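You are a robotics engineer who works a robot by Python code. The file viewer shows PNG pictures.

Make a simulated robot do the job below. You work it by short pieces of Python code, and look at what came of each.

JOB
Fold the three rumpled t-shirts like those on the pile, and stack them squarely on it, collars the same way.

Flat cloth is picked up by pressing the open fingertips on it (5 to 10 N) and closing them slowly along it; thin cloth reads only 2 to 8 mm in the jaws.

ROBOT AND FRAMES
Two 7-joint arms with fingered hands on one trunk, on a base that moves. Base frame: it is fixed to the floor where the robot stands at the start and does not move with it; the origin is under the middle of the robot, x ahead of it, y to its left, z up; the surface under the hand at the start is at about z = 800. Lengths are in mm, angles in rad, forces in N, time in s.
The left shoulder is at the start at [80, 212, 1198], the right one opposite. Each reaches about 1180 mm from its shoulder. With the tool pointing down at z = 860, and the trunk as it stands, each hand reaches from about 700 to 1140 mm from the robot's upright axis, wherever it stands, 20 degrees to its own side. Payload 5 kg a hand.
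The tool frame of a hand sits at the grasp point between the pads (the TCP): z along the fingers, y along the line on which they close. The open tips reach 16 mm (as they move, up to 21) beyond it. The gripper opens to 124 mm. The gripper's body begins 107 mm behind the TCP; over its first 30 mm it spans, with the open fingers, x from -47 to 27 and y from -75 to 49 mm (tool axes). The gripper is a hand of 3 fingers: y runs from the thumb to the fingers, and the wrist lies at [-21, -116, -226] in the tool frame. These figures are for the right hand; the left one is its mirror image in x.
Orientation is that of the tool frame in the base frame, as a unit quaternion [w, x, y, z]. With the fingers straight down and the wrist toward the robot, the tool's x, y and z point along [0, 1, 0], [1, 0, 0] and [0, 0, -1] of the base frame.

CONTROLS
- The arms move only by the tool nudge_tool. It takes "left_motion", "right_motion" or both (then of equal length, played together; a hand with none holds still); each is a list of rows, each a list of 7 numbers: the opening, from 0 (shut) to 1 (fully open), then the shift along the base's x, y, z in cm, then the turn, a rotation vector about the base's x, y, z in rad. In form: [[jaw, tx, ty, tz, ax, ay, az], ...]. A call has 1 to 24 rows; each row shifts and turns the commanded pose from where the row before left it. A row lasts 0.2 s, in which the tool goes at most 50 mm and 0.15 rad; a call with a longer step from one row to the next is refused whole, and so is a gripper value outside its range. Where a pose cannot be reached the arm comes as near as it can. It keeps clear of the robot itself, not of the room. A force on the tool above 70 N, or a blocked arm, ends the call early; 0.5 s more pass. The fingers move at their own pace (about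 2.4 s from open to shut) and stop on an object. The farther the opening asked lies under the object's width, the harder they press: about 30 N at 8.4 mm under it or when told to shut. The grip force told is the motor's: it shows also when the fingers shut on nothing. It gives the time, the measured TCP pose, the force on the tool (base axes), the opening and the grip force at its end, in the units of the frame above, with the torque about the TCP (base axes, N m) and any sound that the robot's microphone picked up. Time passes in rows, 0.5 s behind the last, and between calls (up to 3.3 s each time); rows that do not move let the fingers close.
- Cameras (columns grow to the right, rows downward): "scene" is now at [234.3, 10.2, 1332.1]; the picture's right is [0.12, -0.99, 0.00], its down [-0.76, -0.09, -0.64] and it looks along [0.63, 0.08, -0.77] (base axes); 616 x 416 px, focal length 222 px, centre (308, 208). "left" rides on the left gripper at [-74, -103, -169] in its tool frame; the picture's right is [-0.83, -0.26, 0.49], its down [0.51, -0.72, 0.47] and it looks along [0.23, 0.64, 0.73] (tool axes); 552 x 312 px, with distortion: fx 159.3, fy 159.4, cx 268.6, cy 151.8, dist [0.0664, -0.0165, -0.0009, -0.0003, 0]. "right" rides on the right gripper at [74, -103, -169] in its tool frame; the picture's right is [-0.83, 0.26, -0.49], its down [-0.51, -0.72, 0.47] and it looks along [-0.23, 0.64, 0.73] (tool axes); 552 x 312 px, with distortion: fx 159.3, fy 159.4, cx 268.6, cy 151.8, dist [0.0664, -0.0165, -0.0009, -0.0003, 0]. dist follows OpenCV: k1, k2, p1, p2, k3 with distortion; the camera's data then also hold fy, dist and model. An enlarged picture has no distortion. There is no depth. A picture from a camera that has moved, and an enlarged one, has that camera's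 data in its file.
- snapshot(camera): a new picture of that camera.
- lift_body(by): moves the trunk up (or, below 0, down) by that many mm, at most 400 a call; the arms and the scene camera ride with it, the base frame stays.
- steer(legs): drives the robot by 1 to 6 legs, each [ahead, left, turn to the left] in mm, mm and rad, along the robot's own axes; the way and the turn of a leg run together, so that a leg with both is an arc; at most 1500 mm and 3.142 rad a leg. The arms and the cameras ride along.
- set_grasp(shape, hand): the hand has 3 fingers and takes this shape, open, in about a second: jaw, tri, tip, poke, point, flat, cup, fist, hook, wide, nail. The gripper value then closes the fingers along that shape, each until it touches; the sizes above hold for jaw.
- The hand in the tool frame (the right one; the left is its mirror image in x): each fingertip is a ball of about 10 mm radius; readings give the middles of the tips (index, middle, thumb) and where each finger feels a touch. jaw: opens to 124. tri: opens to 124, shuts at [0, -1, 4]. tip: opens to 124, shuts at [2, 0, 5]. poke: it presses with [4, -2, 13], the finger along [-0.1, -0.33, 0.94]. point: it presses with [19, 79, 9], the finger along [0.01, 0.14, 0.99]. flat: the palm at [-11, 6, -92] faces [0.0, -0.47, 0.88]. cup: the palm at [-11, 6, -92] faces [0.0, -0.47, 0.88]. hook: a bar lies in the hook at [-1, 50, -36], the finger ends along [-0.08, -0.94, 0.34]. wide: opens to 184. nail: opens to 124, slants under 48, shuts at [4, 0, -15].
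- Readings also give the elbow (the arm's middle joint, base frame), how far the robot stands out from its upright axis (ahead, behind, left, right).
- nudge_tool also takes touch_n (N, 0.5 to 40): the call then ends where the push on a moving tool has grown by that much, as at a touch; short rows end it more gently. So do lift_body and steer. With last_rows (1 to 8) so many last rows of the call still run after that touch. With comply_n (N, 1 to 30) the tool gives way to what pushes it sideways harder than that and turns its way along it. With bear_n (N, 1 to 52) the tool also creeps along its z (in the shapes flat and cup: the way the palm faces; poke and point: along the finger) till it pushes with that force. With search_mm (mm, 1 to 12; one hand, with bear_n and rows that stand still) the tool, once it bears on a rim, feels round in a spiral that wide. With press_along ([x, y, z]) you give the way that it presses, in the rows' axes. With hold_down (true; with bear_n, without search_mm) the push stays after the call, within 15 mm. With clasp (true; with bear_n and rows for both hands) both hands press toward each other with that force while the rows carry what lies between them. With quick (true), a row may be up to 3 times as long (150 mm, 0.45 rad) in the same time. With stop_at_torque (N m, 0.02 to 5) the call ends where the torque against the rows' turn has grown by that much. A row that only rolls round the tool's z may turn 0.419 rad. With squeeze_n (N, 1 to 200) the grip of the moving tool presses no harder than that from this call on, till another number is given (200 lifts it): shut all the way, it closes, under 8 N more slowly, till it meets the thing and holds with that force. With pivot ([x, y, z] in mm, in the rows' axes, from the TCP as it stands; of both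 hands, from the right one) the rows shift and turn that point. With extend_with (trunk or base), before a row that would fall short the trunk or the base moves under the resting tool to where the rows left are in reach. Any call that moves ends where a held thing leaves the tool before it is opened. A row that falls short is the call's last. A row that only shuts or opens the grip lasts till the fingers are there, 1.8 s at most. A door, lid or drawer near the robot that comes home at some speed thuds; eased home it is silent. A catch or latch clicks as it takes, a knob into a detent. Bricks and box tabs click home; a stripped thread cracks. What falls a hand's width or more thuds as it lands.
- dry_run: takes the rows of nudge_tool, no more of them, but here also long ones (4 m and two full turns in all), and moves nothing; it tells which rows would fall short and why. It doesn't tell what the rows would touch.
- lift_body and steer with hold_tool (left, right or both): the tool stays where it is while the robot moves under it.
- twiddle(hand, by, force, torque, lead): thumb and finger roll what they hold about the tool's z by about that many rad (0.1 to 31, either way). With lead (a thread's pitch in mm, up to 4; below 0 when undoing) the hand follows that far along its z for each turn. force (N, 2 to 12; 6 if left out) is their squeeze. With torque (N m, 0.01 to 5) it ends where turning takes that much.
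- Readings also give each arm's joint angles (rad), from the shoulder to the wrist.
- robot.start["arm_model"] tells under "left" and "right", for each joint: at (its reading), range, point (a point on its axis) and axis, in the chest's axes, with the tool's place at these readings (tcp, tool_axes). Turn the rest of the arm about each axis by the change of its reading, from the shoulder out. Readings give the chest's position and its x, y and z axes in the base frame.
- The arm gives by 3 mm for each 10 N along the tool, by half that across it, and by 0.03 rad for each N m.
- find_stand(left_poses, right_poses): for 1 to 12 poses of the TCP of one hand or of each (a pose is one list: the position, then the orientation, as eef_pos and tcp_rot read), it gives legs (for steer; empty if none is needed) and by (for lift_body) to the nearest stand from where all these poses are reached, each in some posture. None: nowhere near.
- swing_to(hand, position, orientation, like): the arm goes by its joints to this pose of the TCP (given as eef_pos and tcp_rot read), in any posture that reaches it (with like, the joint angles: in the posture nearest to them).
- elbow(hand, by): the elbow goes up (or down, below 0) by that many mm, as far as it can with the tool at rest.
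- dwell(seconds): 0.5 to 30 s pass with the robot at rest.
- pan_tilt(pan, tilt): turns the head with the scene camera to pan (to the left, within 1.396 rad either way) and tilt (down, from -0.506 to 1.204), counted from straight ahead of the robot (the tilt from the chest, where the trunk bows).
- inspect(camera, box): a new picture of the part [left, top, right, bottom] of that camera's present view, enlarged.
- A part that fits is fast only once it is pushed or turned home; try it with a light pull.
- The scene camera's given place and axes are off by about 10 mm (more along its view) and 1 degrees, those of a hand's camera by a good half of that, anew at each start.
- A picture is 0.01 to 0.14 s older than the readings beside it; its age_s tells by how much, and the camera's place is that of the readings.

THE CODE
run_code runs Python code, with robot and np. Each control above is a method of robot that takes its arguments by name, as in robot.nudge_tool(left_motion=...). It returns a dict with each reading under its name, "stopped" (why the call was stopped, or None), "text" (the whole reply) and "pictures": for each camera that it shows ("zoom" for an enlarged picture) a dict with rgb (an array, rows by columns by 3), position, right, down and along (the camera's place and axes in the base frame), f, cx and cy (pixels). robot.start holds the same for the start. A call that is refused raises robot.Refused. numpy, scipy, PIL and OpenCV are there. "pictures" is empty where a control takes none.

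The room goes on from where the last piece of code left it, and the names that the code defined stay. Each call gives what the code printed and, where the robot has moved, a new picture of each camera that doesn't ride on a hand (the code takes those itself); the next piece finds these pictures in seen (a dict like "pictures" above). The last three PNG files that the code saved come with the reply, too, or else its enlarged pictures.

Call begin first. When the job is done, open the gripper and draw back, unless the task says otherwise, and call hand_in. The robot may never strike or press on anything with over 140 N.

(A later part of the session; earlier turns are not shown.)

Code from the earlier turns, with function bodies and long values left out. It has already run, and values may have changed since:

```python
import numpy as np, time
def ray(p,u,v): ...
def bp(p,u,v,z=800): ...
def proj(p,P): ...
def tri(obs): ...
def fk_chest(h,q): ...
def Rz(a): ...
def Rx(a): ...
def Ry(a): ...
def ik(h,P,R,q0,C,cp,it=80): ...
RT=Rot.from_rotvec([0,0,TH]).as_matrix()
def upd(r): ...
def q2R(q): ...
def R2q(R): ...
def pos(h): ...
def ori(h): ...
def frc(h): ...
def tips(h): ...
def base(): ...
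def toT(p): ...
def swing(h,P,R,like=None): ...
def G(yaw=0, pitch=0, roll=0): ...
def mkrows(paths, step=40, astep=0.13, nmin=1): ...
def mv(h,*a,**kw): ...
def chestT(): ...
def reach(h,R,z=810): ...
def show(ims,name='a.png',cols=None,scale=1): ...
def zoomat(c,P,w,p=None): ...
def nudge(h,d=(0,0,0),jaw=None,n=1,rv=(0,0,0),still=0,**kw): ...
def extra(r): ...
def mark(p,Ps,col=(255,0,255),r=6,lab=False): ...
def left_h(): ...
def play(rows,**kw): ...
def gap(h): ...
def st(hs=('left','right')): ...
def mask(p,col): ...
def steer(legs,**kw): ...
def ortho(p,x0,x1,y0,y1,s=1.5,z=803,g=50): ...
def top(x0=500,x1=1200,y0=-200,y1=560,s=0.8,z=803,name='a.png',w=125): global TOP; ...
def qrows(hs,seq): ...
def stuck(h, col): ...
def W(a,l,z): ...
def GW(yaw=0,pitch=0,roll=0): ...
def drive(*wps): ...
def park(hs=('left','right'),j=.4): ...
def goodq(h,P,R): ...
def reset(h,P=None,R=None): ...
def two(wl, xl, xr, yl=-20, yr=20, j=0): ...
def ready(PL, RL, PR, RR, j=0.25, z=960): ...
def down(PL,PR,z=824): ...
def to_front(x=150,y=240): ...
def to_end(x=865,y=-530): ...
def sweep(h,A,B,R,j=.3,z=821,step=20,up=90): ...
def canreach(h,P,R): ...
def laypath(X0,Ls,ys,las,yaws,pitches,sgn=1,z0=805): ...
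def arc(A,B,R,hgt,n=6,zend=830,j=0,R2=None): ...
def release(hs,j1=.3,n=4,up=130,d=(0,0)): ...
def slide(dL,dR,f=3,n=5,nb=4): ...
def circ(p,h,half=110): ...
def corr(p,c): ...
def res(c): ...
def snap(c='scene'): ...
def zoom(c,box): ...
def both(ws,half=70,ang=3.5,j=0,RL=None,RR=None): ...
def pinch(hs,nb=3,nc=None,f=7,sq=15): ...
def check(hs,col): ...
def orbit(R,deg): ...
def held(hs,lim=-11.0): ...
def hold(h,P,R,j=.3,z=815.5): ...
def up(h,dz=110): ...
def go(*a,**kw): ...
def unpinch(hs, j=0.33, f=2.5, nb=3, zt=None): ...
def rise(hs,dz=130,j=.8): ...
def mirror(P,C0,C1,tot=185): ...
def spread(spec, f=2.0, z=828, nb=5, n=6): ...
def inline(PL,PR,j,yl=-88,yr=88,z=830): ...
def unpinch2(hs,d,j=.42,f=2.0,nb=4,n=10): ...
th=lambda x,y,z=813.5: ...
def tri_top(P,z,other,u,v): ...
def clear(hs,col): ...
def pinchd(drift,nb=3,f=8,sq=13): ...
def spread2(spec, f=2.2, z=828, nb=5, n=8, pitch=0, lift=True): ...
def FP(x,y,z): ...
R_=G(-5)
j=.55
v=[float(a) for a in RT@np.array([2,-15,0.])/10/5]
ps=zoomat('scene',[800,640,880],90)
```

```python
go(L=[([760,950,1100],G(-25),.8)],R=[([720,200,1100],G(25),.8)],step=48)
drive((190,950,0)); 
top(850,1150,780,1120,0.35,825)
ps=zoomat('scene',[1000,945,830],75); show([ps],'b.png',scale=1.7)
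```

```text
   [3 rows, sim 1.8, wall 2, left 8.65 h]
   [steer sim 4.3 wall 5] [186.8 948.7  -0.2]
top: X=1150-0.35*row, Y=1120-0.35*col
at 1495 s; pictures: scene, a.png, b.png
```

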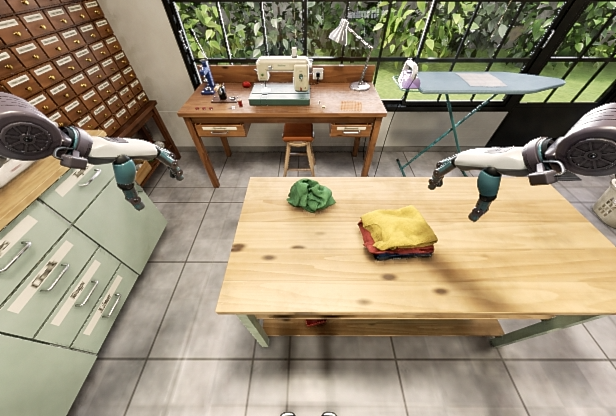

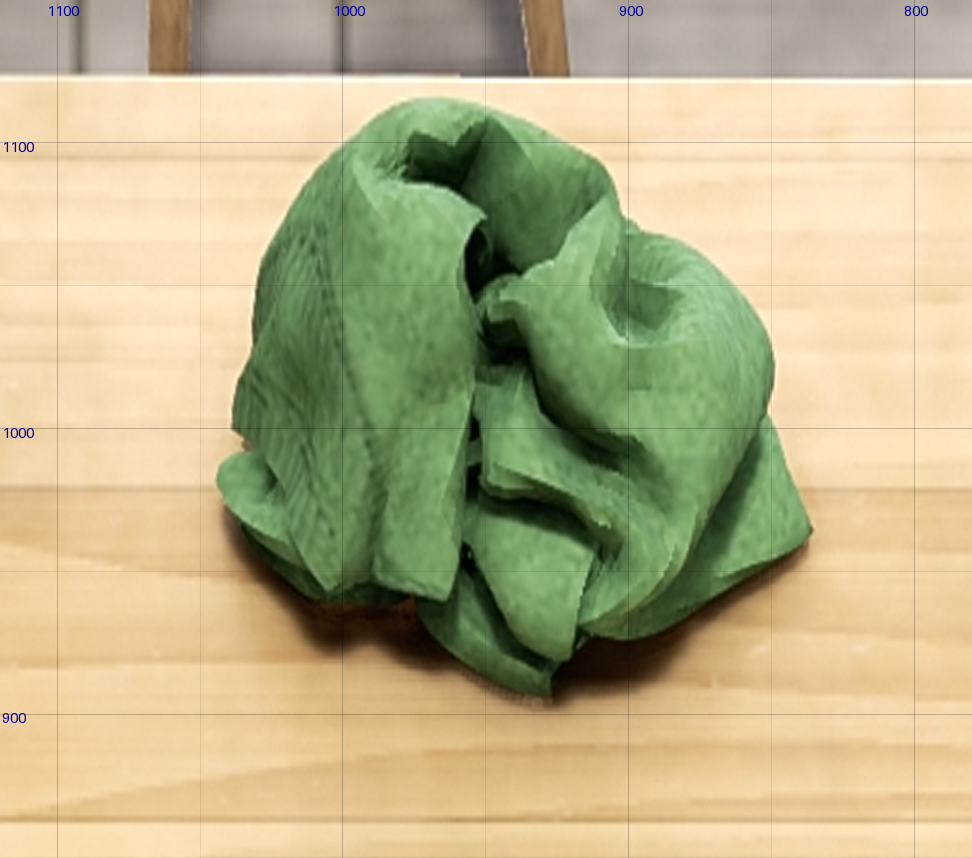

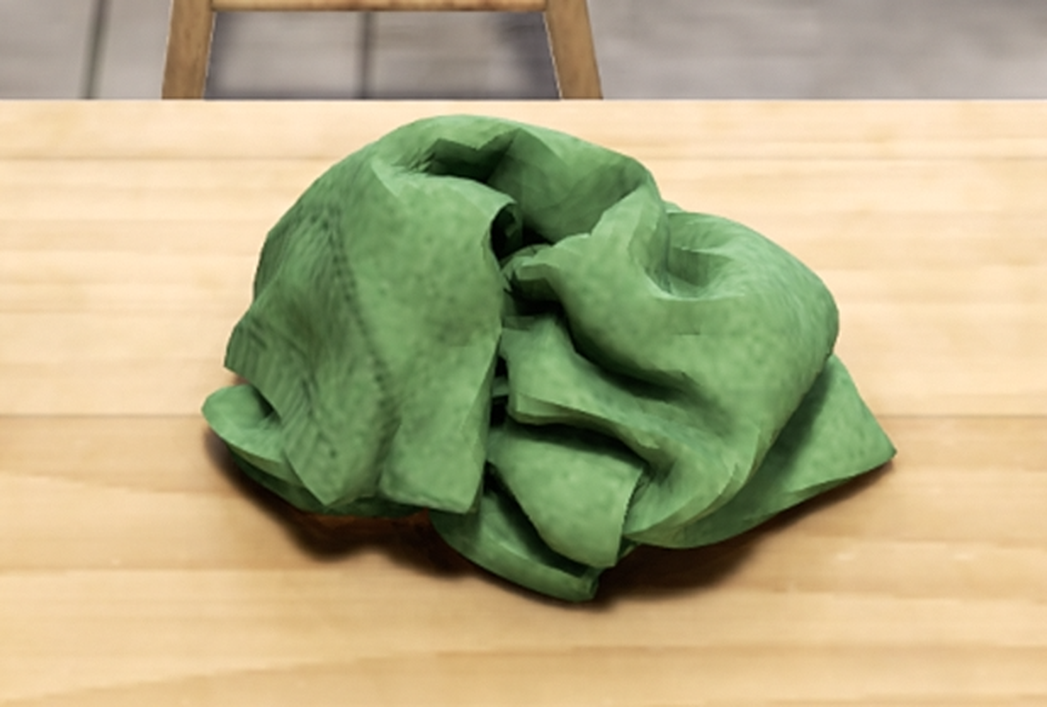

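```python
go(L=[([980,1130,1010],G(-70,10),.9)],R=[([960,780,1040],G(70,10),.9)],step=48); st()
pl=zoomat('left',[990,960,840],150); pr=zoomat('right',[990,930,840],150)
show([pl,pr],'a.png',cols=1,scale=2)
```

```text
[7 rows, sim 2.8, wall 3, left 8.64 h]
L [ 981.1 1131.4 1008.8] yaw -70 z [0.07, -0.16, -0.98] F [0.6 0.8 0.2] w 111.2 gap 112.1 g 0.0 elbz 1147.5 q [1.1, 0.7, -0.8, 1.3, 1.6, -1.2, -0.9]
R [ 961.6  778.8 1040. ] yaw 70 z [0.06, 0.17, -0.98] F [-0.4  0.4 -1.5] w 111.3 gap 110.6 g 0.0 elbz 1126.2 q [1.0, 0.6, -0.6, 1.4, 1.5, -1.3, -0.8]
at 1498 s; pictures: scene, a.png
```

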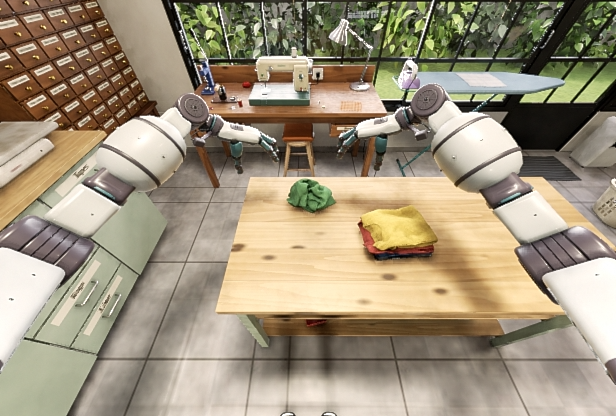

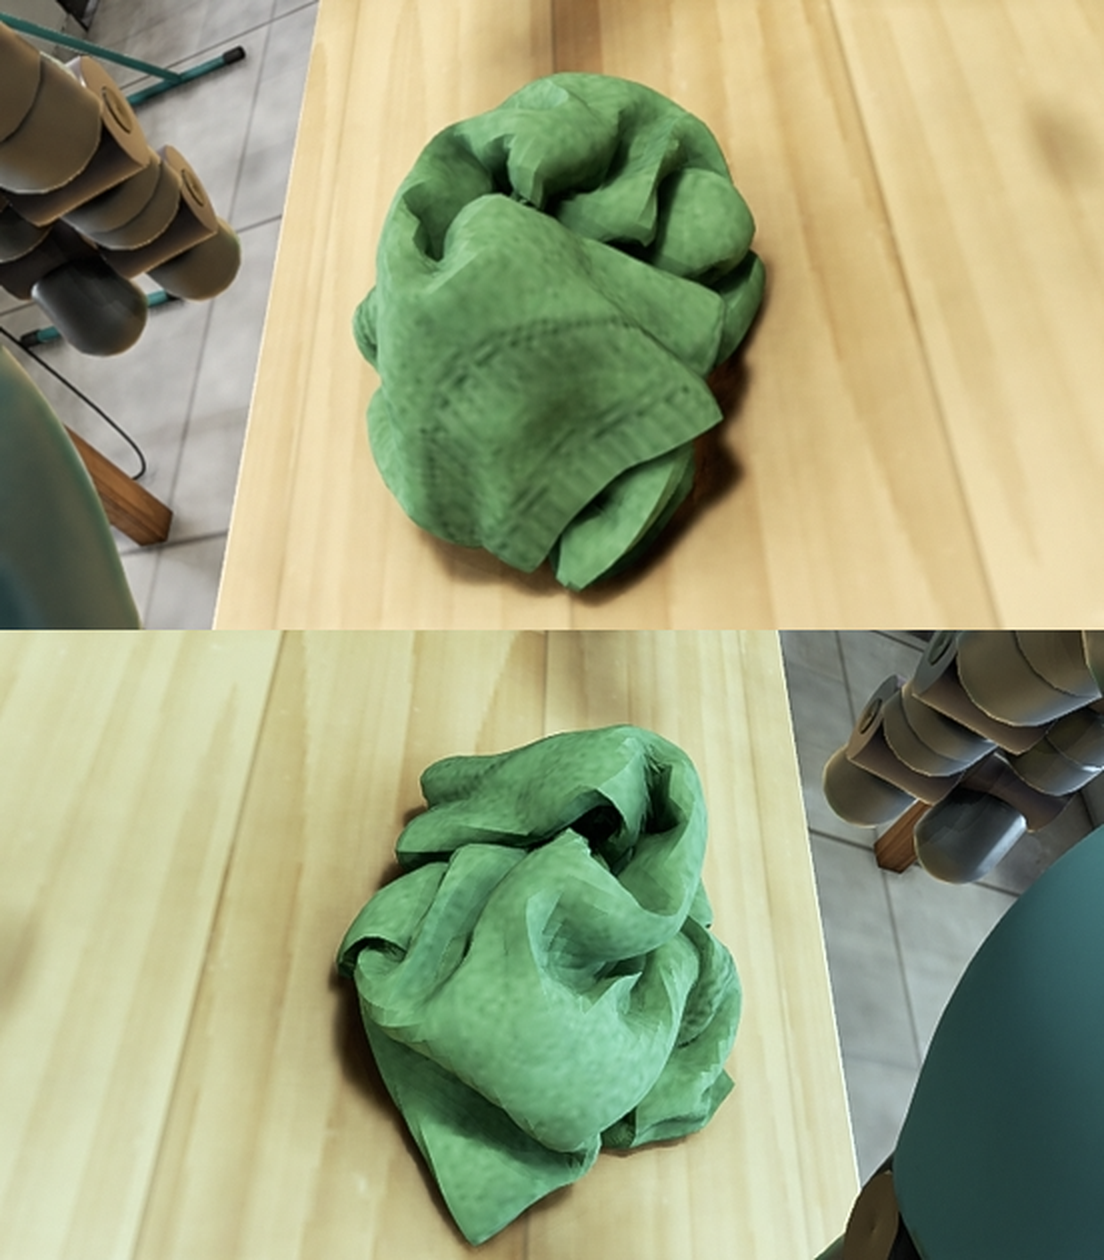

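```python
for n,a,b in [('near tip',(325,505),(722,415)),('far tip',(225,368),(530,570)),('sh corner',(475,512),(718,295)),('seam',(382,497),(703,375)),('top',(513,205),(497,195)),('under',(203,410),(578,588))]:
    print(n,tri([(ps,a[0]/1.7,a[1]/1.7),(pl,b[0]/2,b[1]/2)]))
print(tri([(ps,475/1.7,512/1.7),(pr,397/2,(852-630)/2)]),tri([(ps,325/1.7,505/1.7),(pr,422/2,(772-630)/2)]))
mv('left',([1060,1130,930],G(-95,15),.9),step=48); st(['left'])
pl2=zoomat('left',[1010,1000,830],130); show([pl2],'a.png',scale=2)
```

```text
near tip (array([ 943.2, 1005.2,  826.1]), [0.8, 0.8])
far tip (array([1015. , 1040.3,  810.4]), [1.2, 1.2])
sh corner (array([938. , 960.6, 829.6]), [1.4, 1.4])
seam (array([947.3, 988.4, 825.5]), [1.2, 1.2])
top (array([990.1, 950.8, 899.1]), [2.0, 2.0])
under (array([1000.5, 1046.8,  806.2]), [0.8, 0.8])
(array([935.2, 961.9, 832.6]), [1.1, 1.1]) (array([ 941.7, 1006.2,  828.9]), [1.6, 1.6])
   [4 rows, sim 1.7, wall 2, left 8.63 h]
   > left hand out of reach, approached as far as the arm can: row 4 (row 4: the arm is stretched; short by 8.0 mm and 0.035 rad)
!! off left [-6.3 -1.2  5.9]
L [1053.7 1128.8  935.9] yaw -93 z [-0.02, -0.25, -0.97] F [ 0.1 -0.5 -0.7] w 111.2 gap 112.1 g 0.0 elbz 1228.7 q [1.4, 0.2, -0.8, 0.2, 1.7, -1.6, -1.8]
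at 1500 s; pictures: scene, a.png
```

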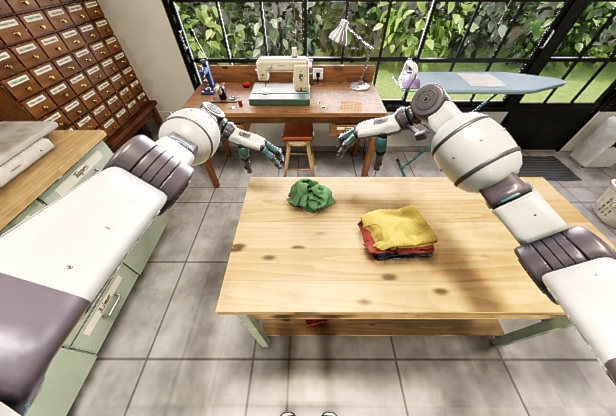

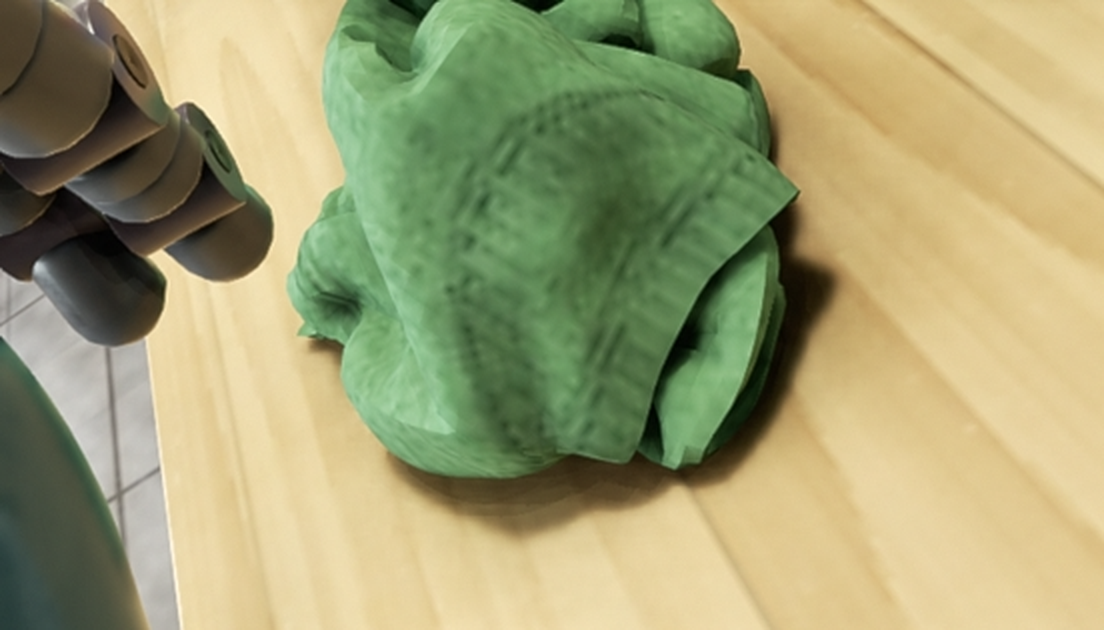

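```python
mv('left',([900,1200,1100],G(-40),.8),step=48)
R_=G(88,0,-30); print(R_[:,2], canreach('right',[955,970,850],R_))
P=np.array([956,970,848.]); ax=R_[:,2]
mv('right',(P-ax*170,R_,.25),step=48); st(['right'])
mv('right',(P-ax*50,R_,.25),step=40)
mv('right',(P,R_,.25),step=17); st(['right']); print(np.array(tips('right')))
p1=zoomat('scene',P,90); p2=zoomat('right',P,200)
play({'right':[[0,0,0,0,0,0,0]]*6},squeeze_n=16); st(['right'])
mv('right',(P+[-10,0,40],R_,0),(P+[-15,0,110],R_,0),step=25); st(['right'])
show([p1,p2,zoomat('scene',P+[0,0,40],130),zoomat('right',pos('right'),300)],cols=2)
```

```text
[8 rows, sim 3.2, wall 3, left 8.61 h]
[ 0.5 -0.  -0.9] (np.True_, [1.1, 0.5, -1.2, 1.5, 1.1, -0.7, -0.9], 1103)
   [5 rows, sim 2.1, wall 2, left 8.61 h]
R [869.5 971.9 995.5] yaw 88 z [0.5, -0.02, -0.87] F [-0.   0.4  1.1] w 32.0 gap 31.9 g 0.1 elbz 1070.9 q [0.9, 0.5, -0.9, 1.9, 0.9, -1.1, -0.7]
   [4 rows, sim 1.5, wall 2, left 8.61 h]
   [3 rows, sim 1.0, wall 5, left 8.61 h]
R [956.  971.4 848.8] yaw 88 z [0.5, -0.01, -0.86] F [-0.2  0.1 -0.1] w 32.0 gap 30.6 g 0.0 elbz 1042.9 q [0.9, 0.4, -0.9, 1.5, 1.0, -0.9, -1.0]
[[951.4 996.6 839.8]
 [972.9 996.  852.6]
 [956.8 945.7 846.1]]
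   [6 rows, sim 1.7, wall 12, left 8.61 h]
R [955.8 971.1 848.8] yaw 88 z [0.5, -0.01, -0.86] F [0.4 0.4 0.5] w 0.0 gap -1.8 g 11.4 elbz 1042.9 q [0.9, 0.4, -0.9, 1.5, 1.0, -0.9, -1.0]
   [5 rows, sim 1.5, wall 16, left 8.60 h]
R [940.2 969.7 957.7] yaw 88 z [0.5, -0.01, -0.87] F [ 0.4  0.8 -0.4] w 0.0 gap -5.5 g 16.0 elbz 1075.4 q [1.0, 0.5, -0.9, 1.7, 1.0, -1.0, -0.9]
at 1511 s; pictures: scene, a.png
```

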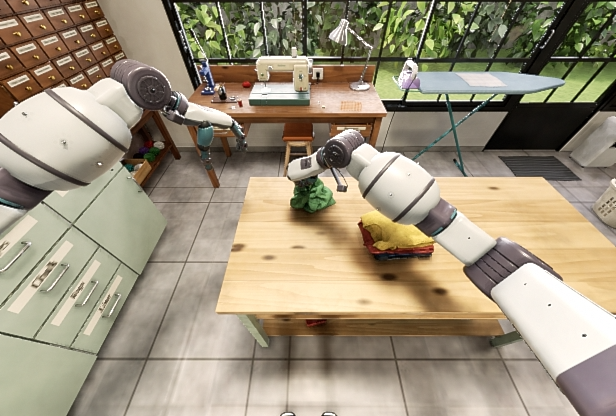

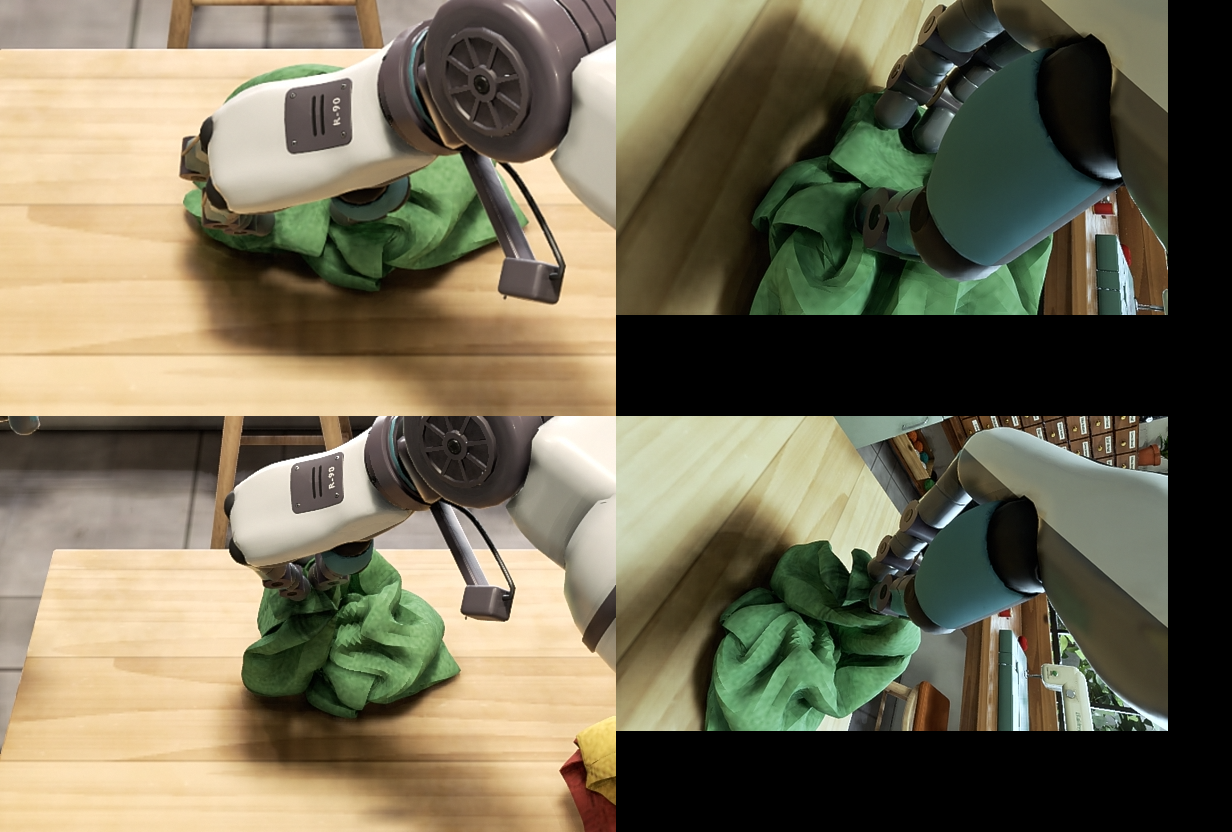

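```python
print(canreach('right',[860,970,1400],G(45,20,0)))
mv('right',([930,970,1100],G(80,5,-20),0),([890,970,1280],G(60,15,-8),0),([860,970,1400],G(45,20,0),0),step=45); st(['right']); print(held(['right']))
show([zoomat('scene',[860,970,1130],330)],scale=1.5)
```

```text
(np.True_, [1.4, 0.5, -0.7, 1.9, 1.1, -1.5, 0.4], 1256)
   [12 rows, sim 3.6, wall 28, left 8.59 h]
R [ 861.3  969.7 1401. ] yaw 45 z [0.24, 0.24, -0.94] F [-0.8  0.7 -0.5] w 0.0 gap -6.1 g 15.5 elbz 1229.4 q [1.4, 0.4, -0.6, 1.9, 1.0, -1.6, 0.3]
True
at 1514 s; pictures: scene, a.png
```

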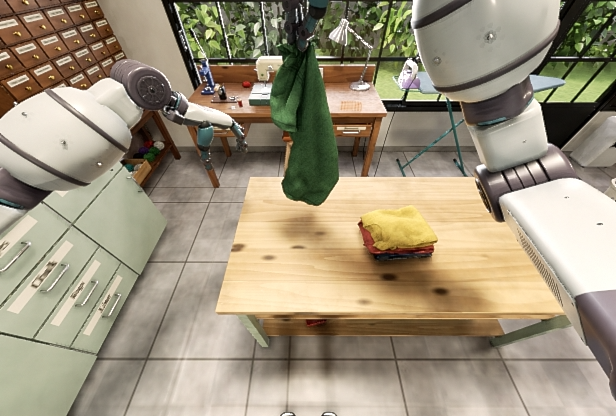

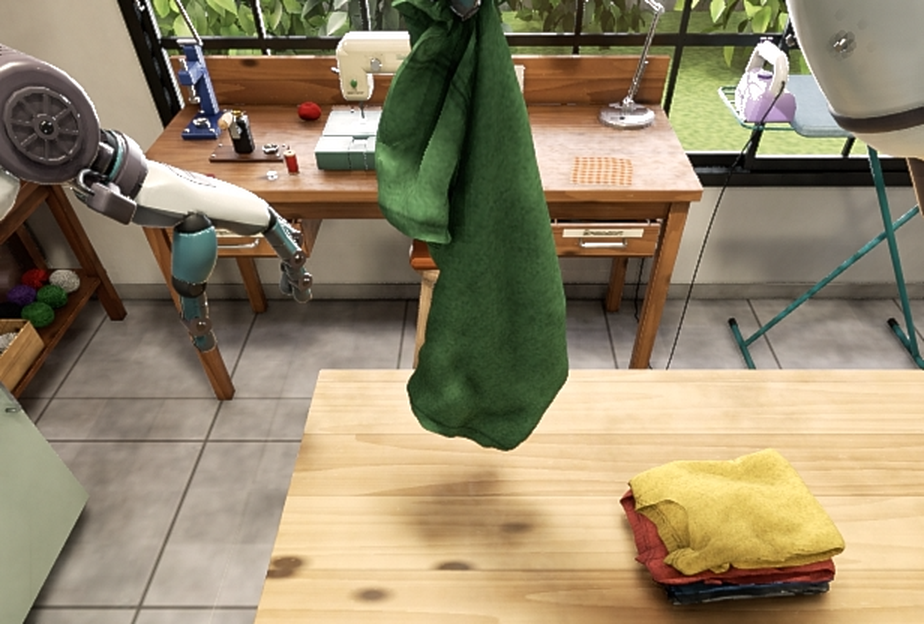

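```python
play(qrows(['right'],[(0,0,-60),(0,0,0),(0,0,60),(0,0,0),(0,0,-60),(0,0,0),(0,0,60),(0,0,0)]),quick=True); st(['right']); print(held(['right']))
upd(robot.pan_tilt(pan=0,tilt=0.55))
ps=zoomat('scene',[860,970,1260],200)
mv('left',([900,1230,1200],G(-70,20),.8),step=48); st(['left'])
pl=zoomat('left',[860,970,1250],300)
show([ps,pl],cols=1,scale=1.6)
```

```text
[8 rows, sim 5.5, wall 26, left 8.58 h]
R [ 859.1  967.7 1398.1] yaw 45 z [0.24, 0.24, -0.94] F [0.8 0.  0. ] w 0.0 gap -6.1 g 16.3 elbz 1229.6 q [1.4, 0.4, -0.6, 1.9, 1.0, -1.6, 0.3]
True
   [5 rows, sim 2.0, wall 9, left 8.57 h]
L [ 899.3 1229.1 1199.2] yaw -70 z [0.11, -0.32, -0.94] F [ 0.3  0.5 -0.1] w 100.2 gap 99.9 g 0.0 elbz 1204.6 q [1.1, 0.9, -0.6, 1.6, 1.9, -1.3, -0.8]
at 1523 s; pictures: scene, a.png
```

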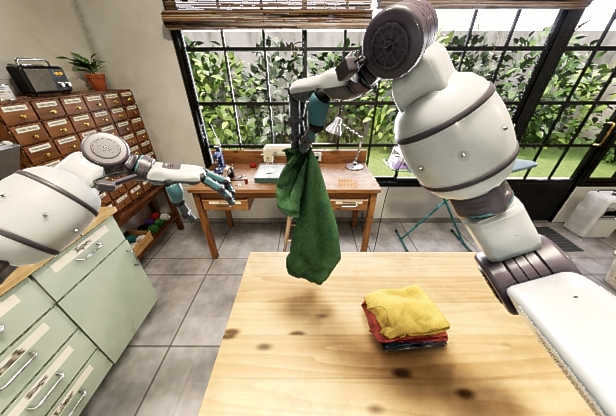

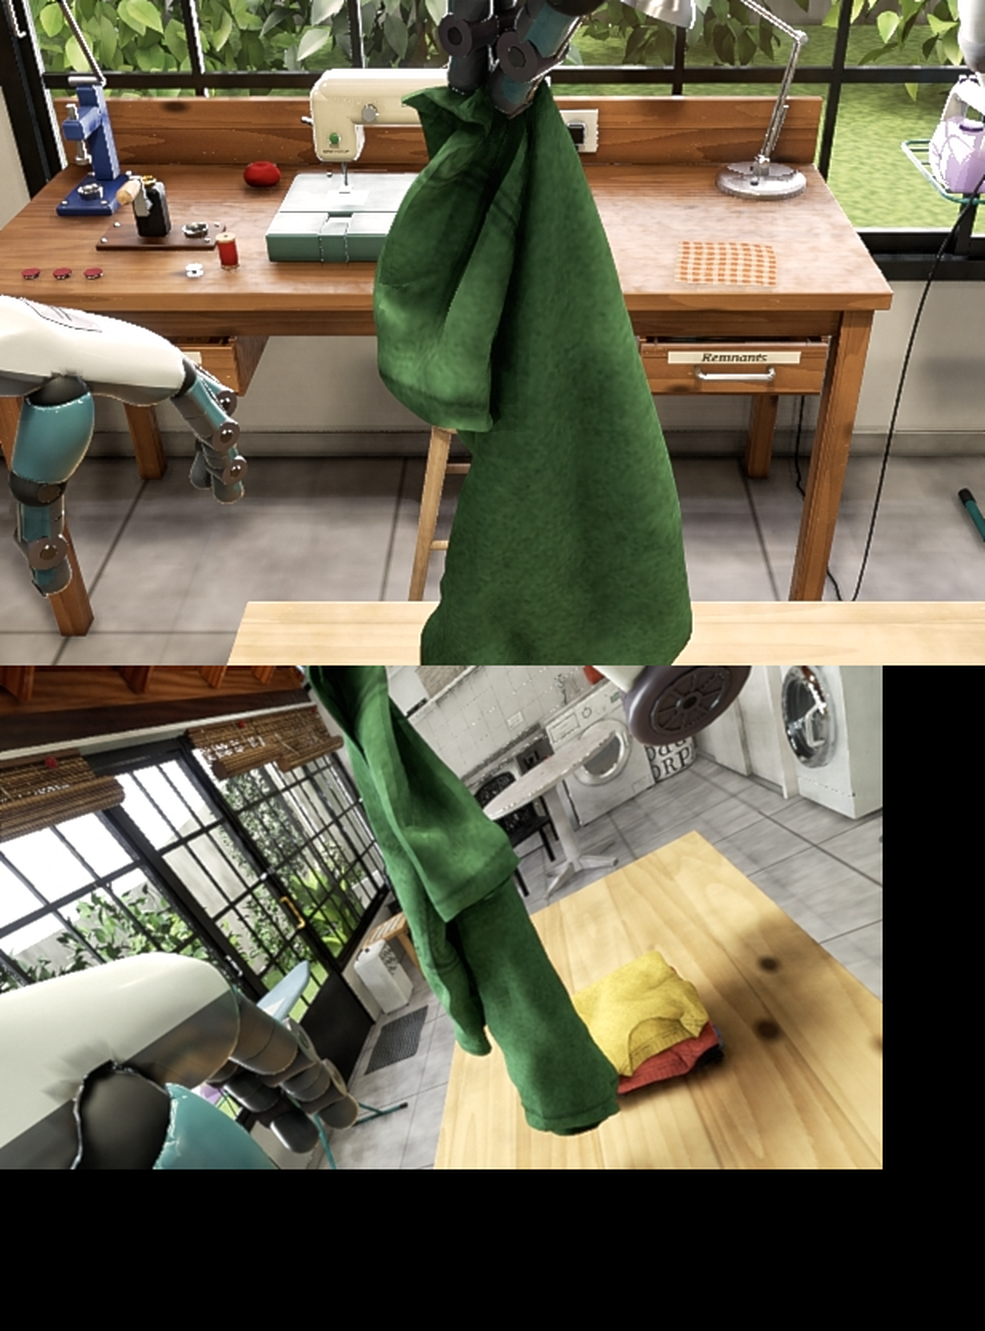

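```python
for y in(-40,100,120): print(y,canreach('right',[860,970,1400],G(y,0,0)))
mv('right',([860,970,1400],G(110,0,0),0),astep=.12); st(['right'])
ps=zoomat('scene',[860,970,1230],230); pl=zoomat('left',[860,970,1250],300)
show([ps,pl],cols=1,scale=1.6)
```

```text
-40 (np.True_, [2.2, 0.3, -1.6, 1.7, 1.4, -1.9, 1.9], 1568)
100 (np.True_, [1.6, 0.3, -0.8, 1.4, 1.7, -1.8, -0.6], 1337)
120 (np.True_, [1.7, 0.3, -0.8, 1.3, 1.9, -1.9, -0.9], 1353)
   [10 rows, sim 2.5, wall 12, left 8.56 h]
R [ 860.6  972.6 1401.5] yaw 110 z [-0.01, -0.0, -1.0] F [-0.2  0.7 -0.8] w 0.0 gap -5.4 g 16.0 elbz 1360.2 q [1.7, 0.3, -0.8, 1.3, 1.8, -1.8, -0.8]
at 1526 s; pictures: scene, a.png
```

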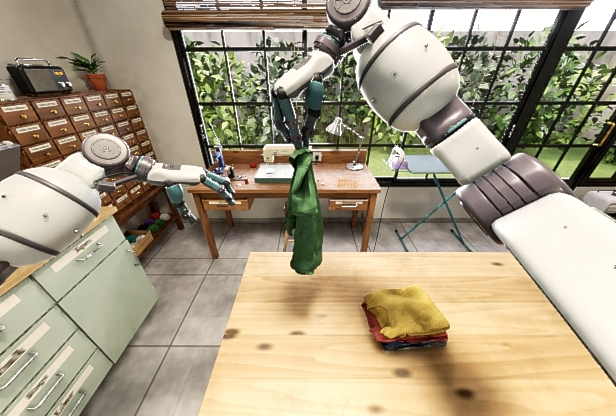

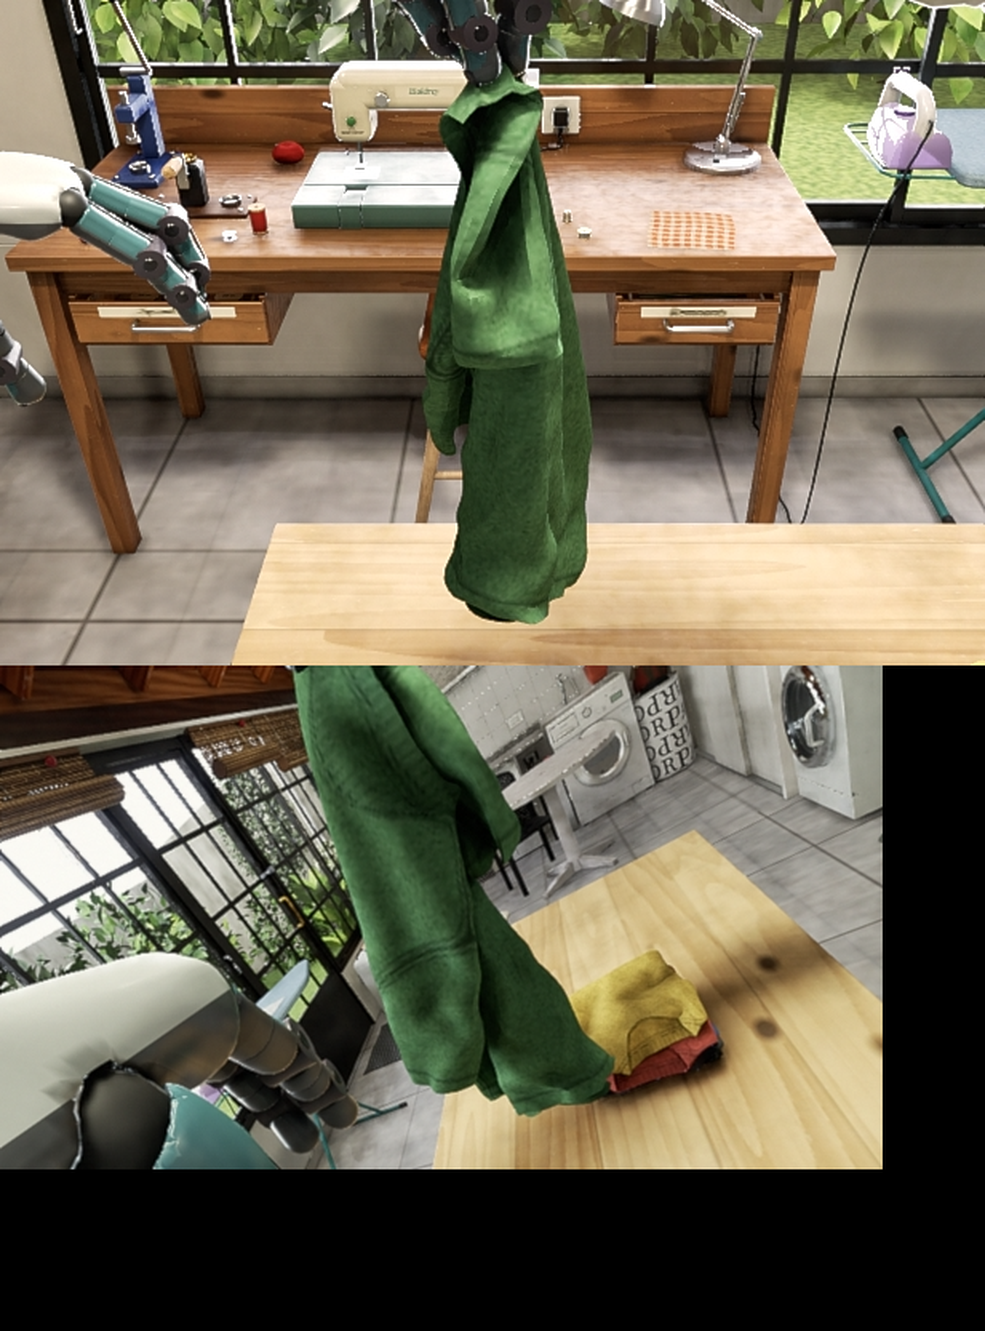

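```python
print(canreach('right',[860,900,1480],G(100,0,0)))
go(L=[([760,1330,1100],G(-25),.8)],R=[([860,900,1480],G(100,0,0),0)],step=40); st(); print(held(['right']))
upd(robot.pan_tilt(pan=0,tilt=0.85))
show([zoomat('scene',[860,850,1000],260)],'b.png',scale=1.3)
for P in [(620,100,1300),(700,100,1150),(850,100,970),(960,100,850)]:
    b=base(); print(P,canreach('right',np.array(P)+[b[0]-130,b[1]-200,0],G(95,0,0)))
```

```text
(np.True_, [1.7, 0.4, -0.7, 1.3, 1.8, -1.9, -0.6], 1388)
   [7 rows, sim 4.6, wall 21, left 8.54 h]
L [ 760.6 1328.  1101.7] yaw -25 z [0.01, -0.01, -1.0] F [0.5 0.8 0. ] w 100.2 gap 99.9 g 0.1 elbz 1299.6 q [0.8, 1.4, -0.6, 2.1, 1.3, -1.0, 0.2]
R [ 859.   899.1 1480. ] yaw 100 z [0.0, 0.0, -1.0] F [-0.1  0.1 -1.2] w 0.0 gap -6.0 g 16.0 elbz 1418.7 q [1.9, 0.4, -0.9, 1.3, 2.0, -1.8, -0.7]
True
(620, 100, 1300) (np.True_, [1.3, 0.7, -0.6, 2.1, 1.9, -1.7, -0.3], 1233)
(700, 100, 1150) (np.True_, [1.2, 0.7, -0.7, 2.0, 1.7, -1.5, -0.6], 1174)
(850, 100, 970) (np.True_, [1.1, 0.6, -0.9, 1.4, 1.5, -1.4, -1.0], 1131)
(960, 100, 850) (np.True_, [1.2, 0.3, -0.9, 0.7, 1.5, -1.4, -1.4], 1139)
at 1532 s; pictures: scene, b.png
```

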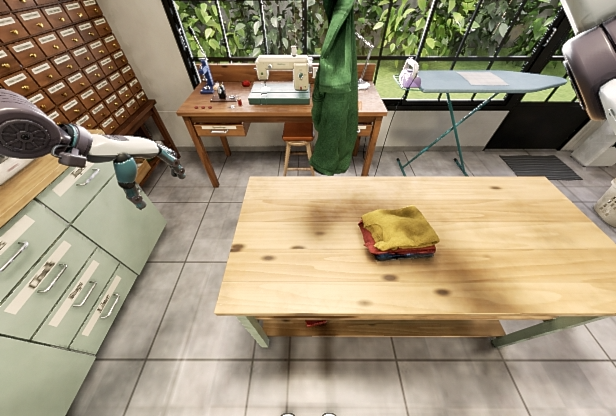

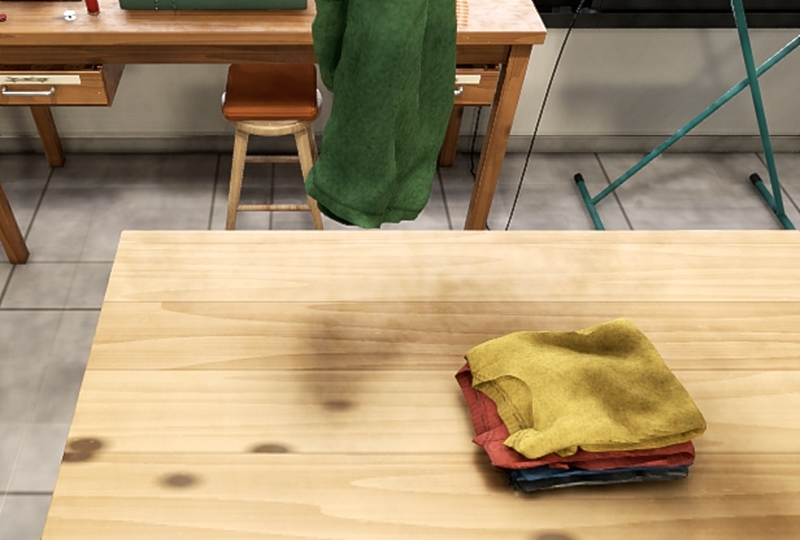

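```python
drive((150,180,0)); st(['right']); print(held(['right']))
R_=G(95,0,0)
mv('right',([680,130,1330],R_,0),([660,130,1260],R_,0),step=40); st(['right'])
p1=snap()
mv('right',([700,130,1180],R_,0),([780,130,1060],R_,0),([880,130,950],R_,0),([960,130,880],G(90,0,-10),0),step=40); st(['right']); print(held(['right']))
show([p1,zoomat('scene',[820,130,850],200),zoomat('right',[860,130,850],400)],cols=2)
```

```text
[steer sim 7.8 wall 35] [156.6 173.7   0. ]
R [ 828.   122.3 1481.6] yaw 100 z [0.0, 0.0, -1.0] F [ 0.6  0.4 -0.4] w 0.0 gap -6.0 g 15.3 elbz 1415.6 q [1.9, 0.4, -0.9, 1.3, 2.0, -1.8, -0.7]
True
   [8 rows, sim 2.8, wall 13, left 8.52 h]
R [ 662.1  129.5 1258.4] yaw 95 z [0.0, -0.0, -1.0] F [ 0.3 -0.   0. ] w 0.0 gap -6.0 g 16.1 elbz 1270.3 q [1.5, 0.7, -0.9, 2.1, 1.8, -1.5, -0.3]
   [14 rows, sim 3.5, wall 21, left 8.51 h]
R [960.2 128.6 880.1] yaw 90 z [0.17, -0.0, -0.99] F [-0.4  1.  -0.1] w 0.0 gap -6.0 g 16.0 elbz 1131.2 q [1.2, 0.4, -1.1, 1.2, 1.5, -1.1, -1.2]
True
at 1546 s; pictures: scene, a.png
```

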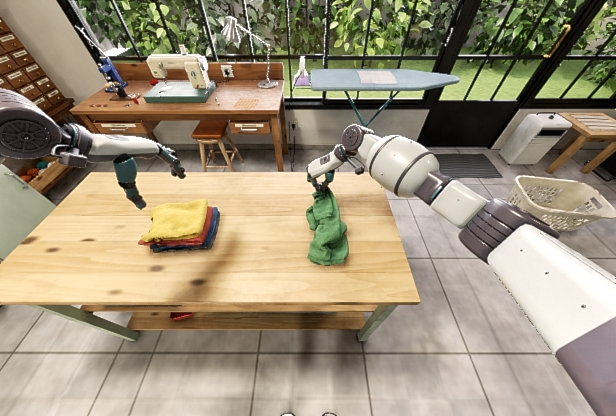

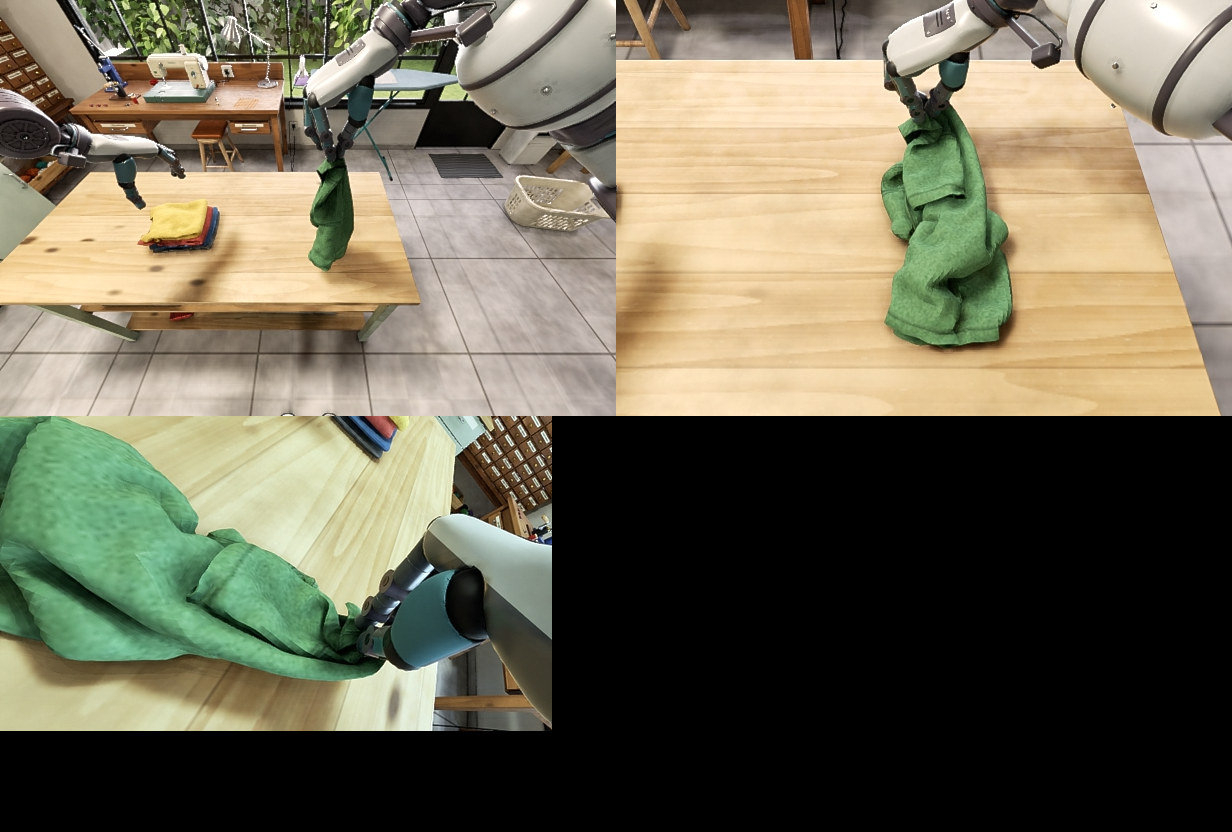

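```python
print(canreach('right',[1070,110,850],G(70,0,-25)))
mv('right',([1010,120,895],G(82,0,-18),0),([1075,100,865],G(72,0,-25),0),step=35); st(['right']); print(held(['right']))
mv('left',([880,380,1000],G(-80,5),.9),step=48)
ps=zoomat('scene',[890,140,830],130); pl=zoomat('left',[900,170,830],220)
show([ps,pl],cols=1,scale=1.8)
```

```text
(np.True_, [1.2, 0.4, -1.1, 1.0, 1.1, -0.7, -0.9], 1120)
   [5 rows, sim 1.6, wall 11, left 8.50 h]
R [1074.4  100.6  864.9] yaw 72 z [0.4, -0.13, -0.91] F [-0.6  0.4 -0.7] w 0.0 gap -6.0 g 15.8 elbz 1127.7 q [1.2, 0.4, -1.1, 1.0, 1.2, -0.8, -1.0]
True
   [8 rows, sim 2.8, wall 20, left 8.50 h]
at 1550 s; pictures: scene, a.png
```

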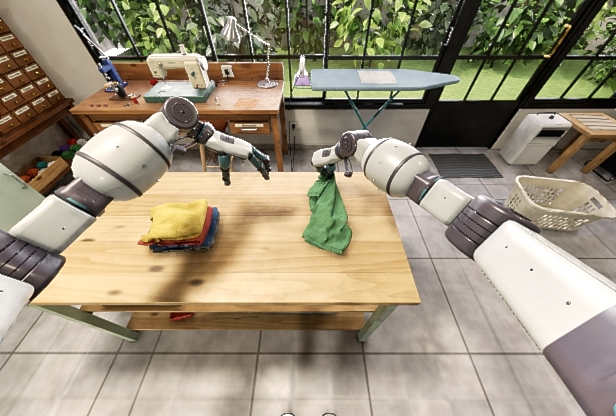

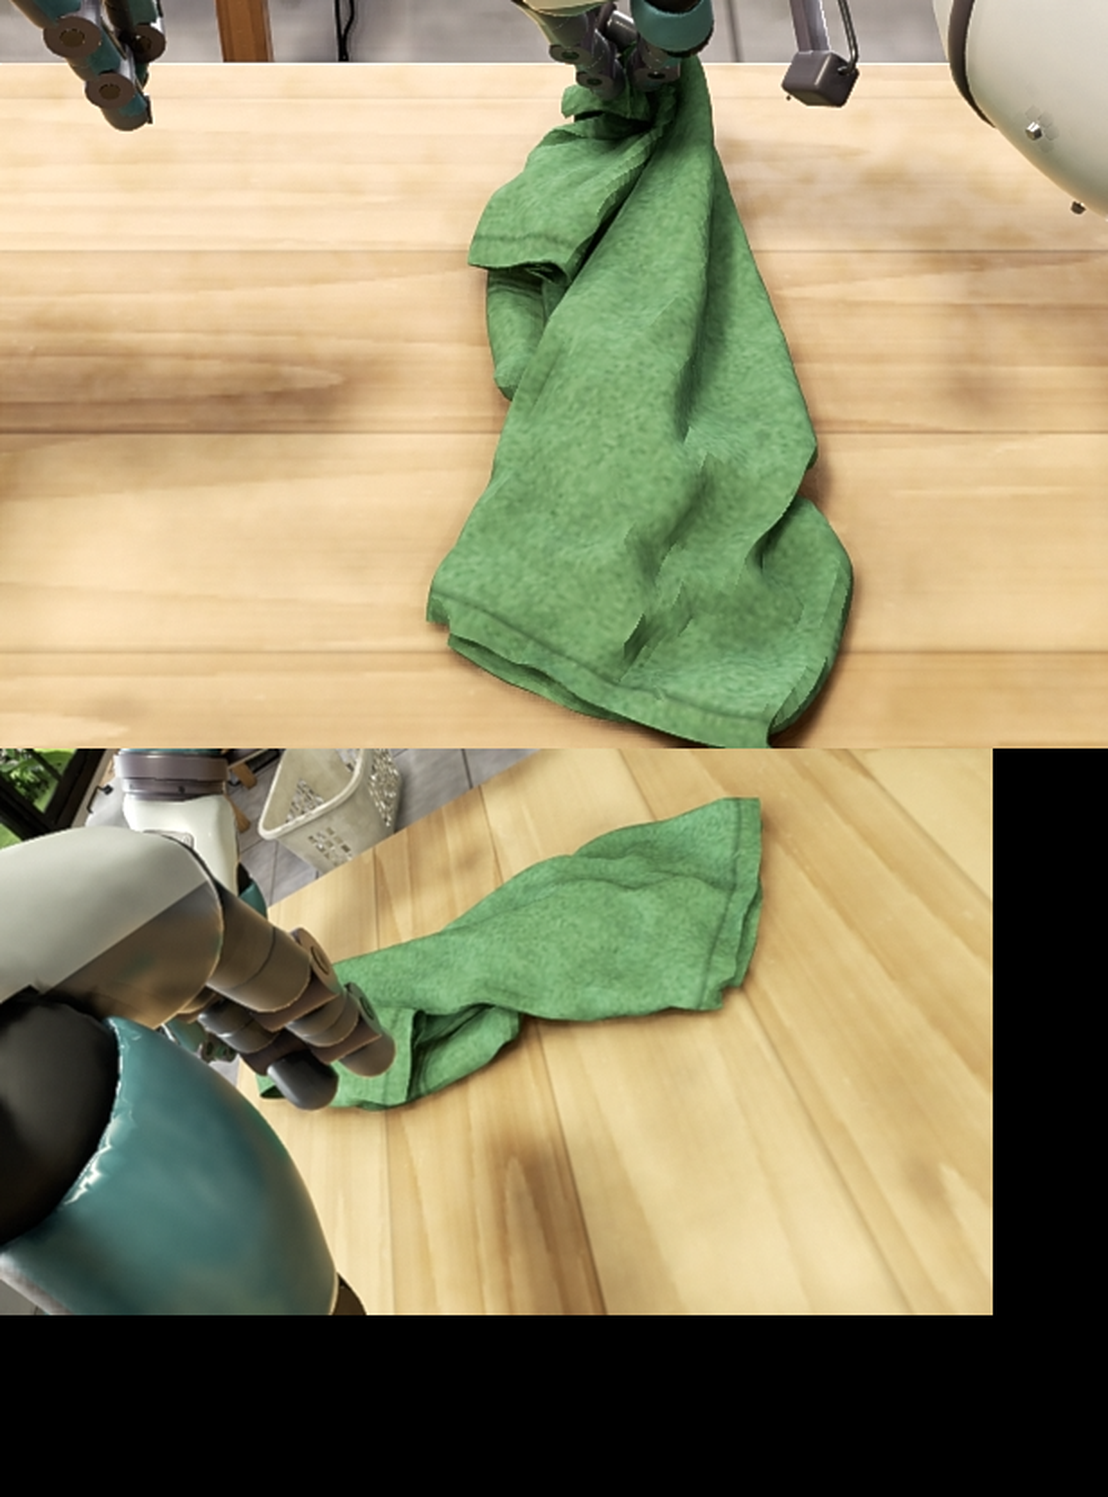

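```python
for n,a,b in [('top corner',(470,265),(407,1101)),('under corner',(567,275),(416,1010)),('below',(505,398),(520,1040))]:
    print(n,tri([(ps,a[0]/1.8,a[1]/1.8),(pl,b[0]/1.8,(b[1]-748.8)/1.8)]))
top(860,1120,40,280,0.3,830)
```

```text
top corner (array([979. , 180.2, 814.2]), [0.6, 0.6])
under corner (array([950.1, 132.3, 840.2]), [2.9, 2.9])
below (array([895.6, 163.4, 808.1]), [0.4, 0.4])
top: X=1120-0.30*row, Y=280-0.30*col
at 1550 s; pictures: a.png
```

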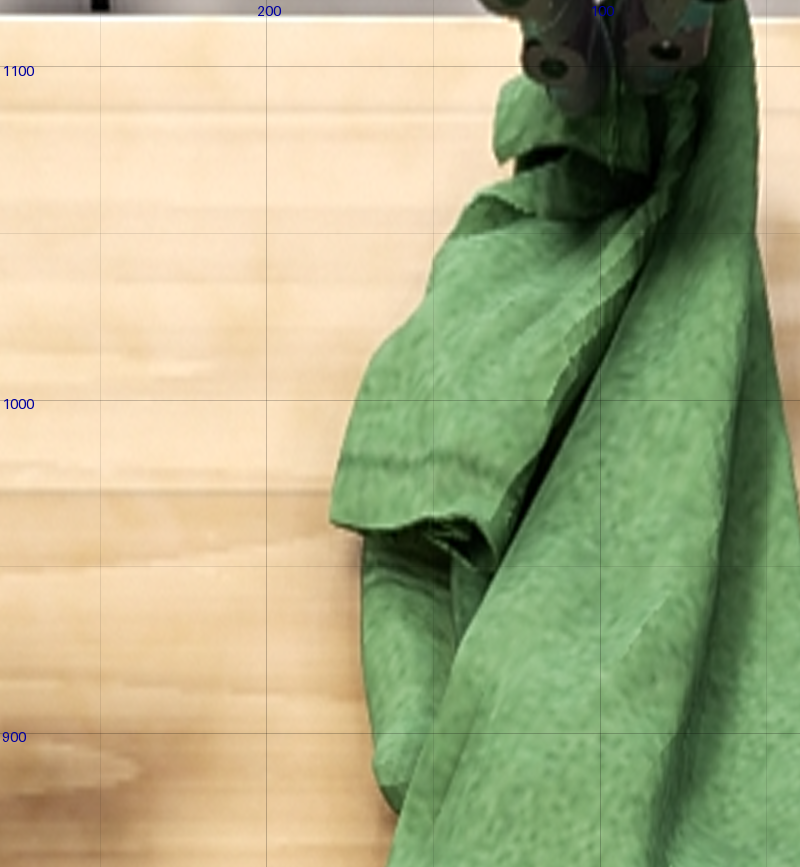

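```python
go(L=[([880,420,1080],G(-80,15),.9)],R=[([1000,110,1000],G(70,5,-15),0)],step=45)
mv('right',([900,120,1150],G(60,12,-5),0),([850,120,1260],G(50,20,0),0),step=45); st(); print(held(['right']))
ps=zoomat('scene',[850,140,1130],170); pl=zoomat('left',[850,140,1130],280)
show([ps,pl],cols=1,scale=1.8)
```

```text
[4 rows, sim 2.0, wall 12, left 8.48 h]
   [7 rows, sim 2.1, wall 13, left 8.47 h]
L [ 877.2  419.5 1079.8] yaw -80 z [0.04, -0.25, -0.97] F [ 0.7 -0.4  0.4] w 112.6 gap 111.9 g 0.0 elbz 1160.4 q [1.1, 0.8, -0.7, 1.5, 1.8, -1.4, -1.0]
R [ 851.4  118.3 1259.8] yaw 50 z [0.22, 0.26, -0.94] F [-0.   0.1 -1.3] w 0.0 gap -6.0 g 15.5 elbz 1221.0 q [1.3, 0.8, -0.8, 2.0, 1.3, -1.1, 0.1]
True
at 1554 s; pictures: scene, a.png
```

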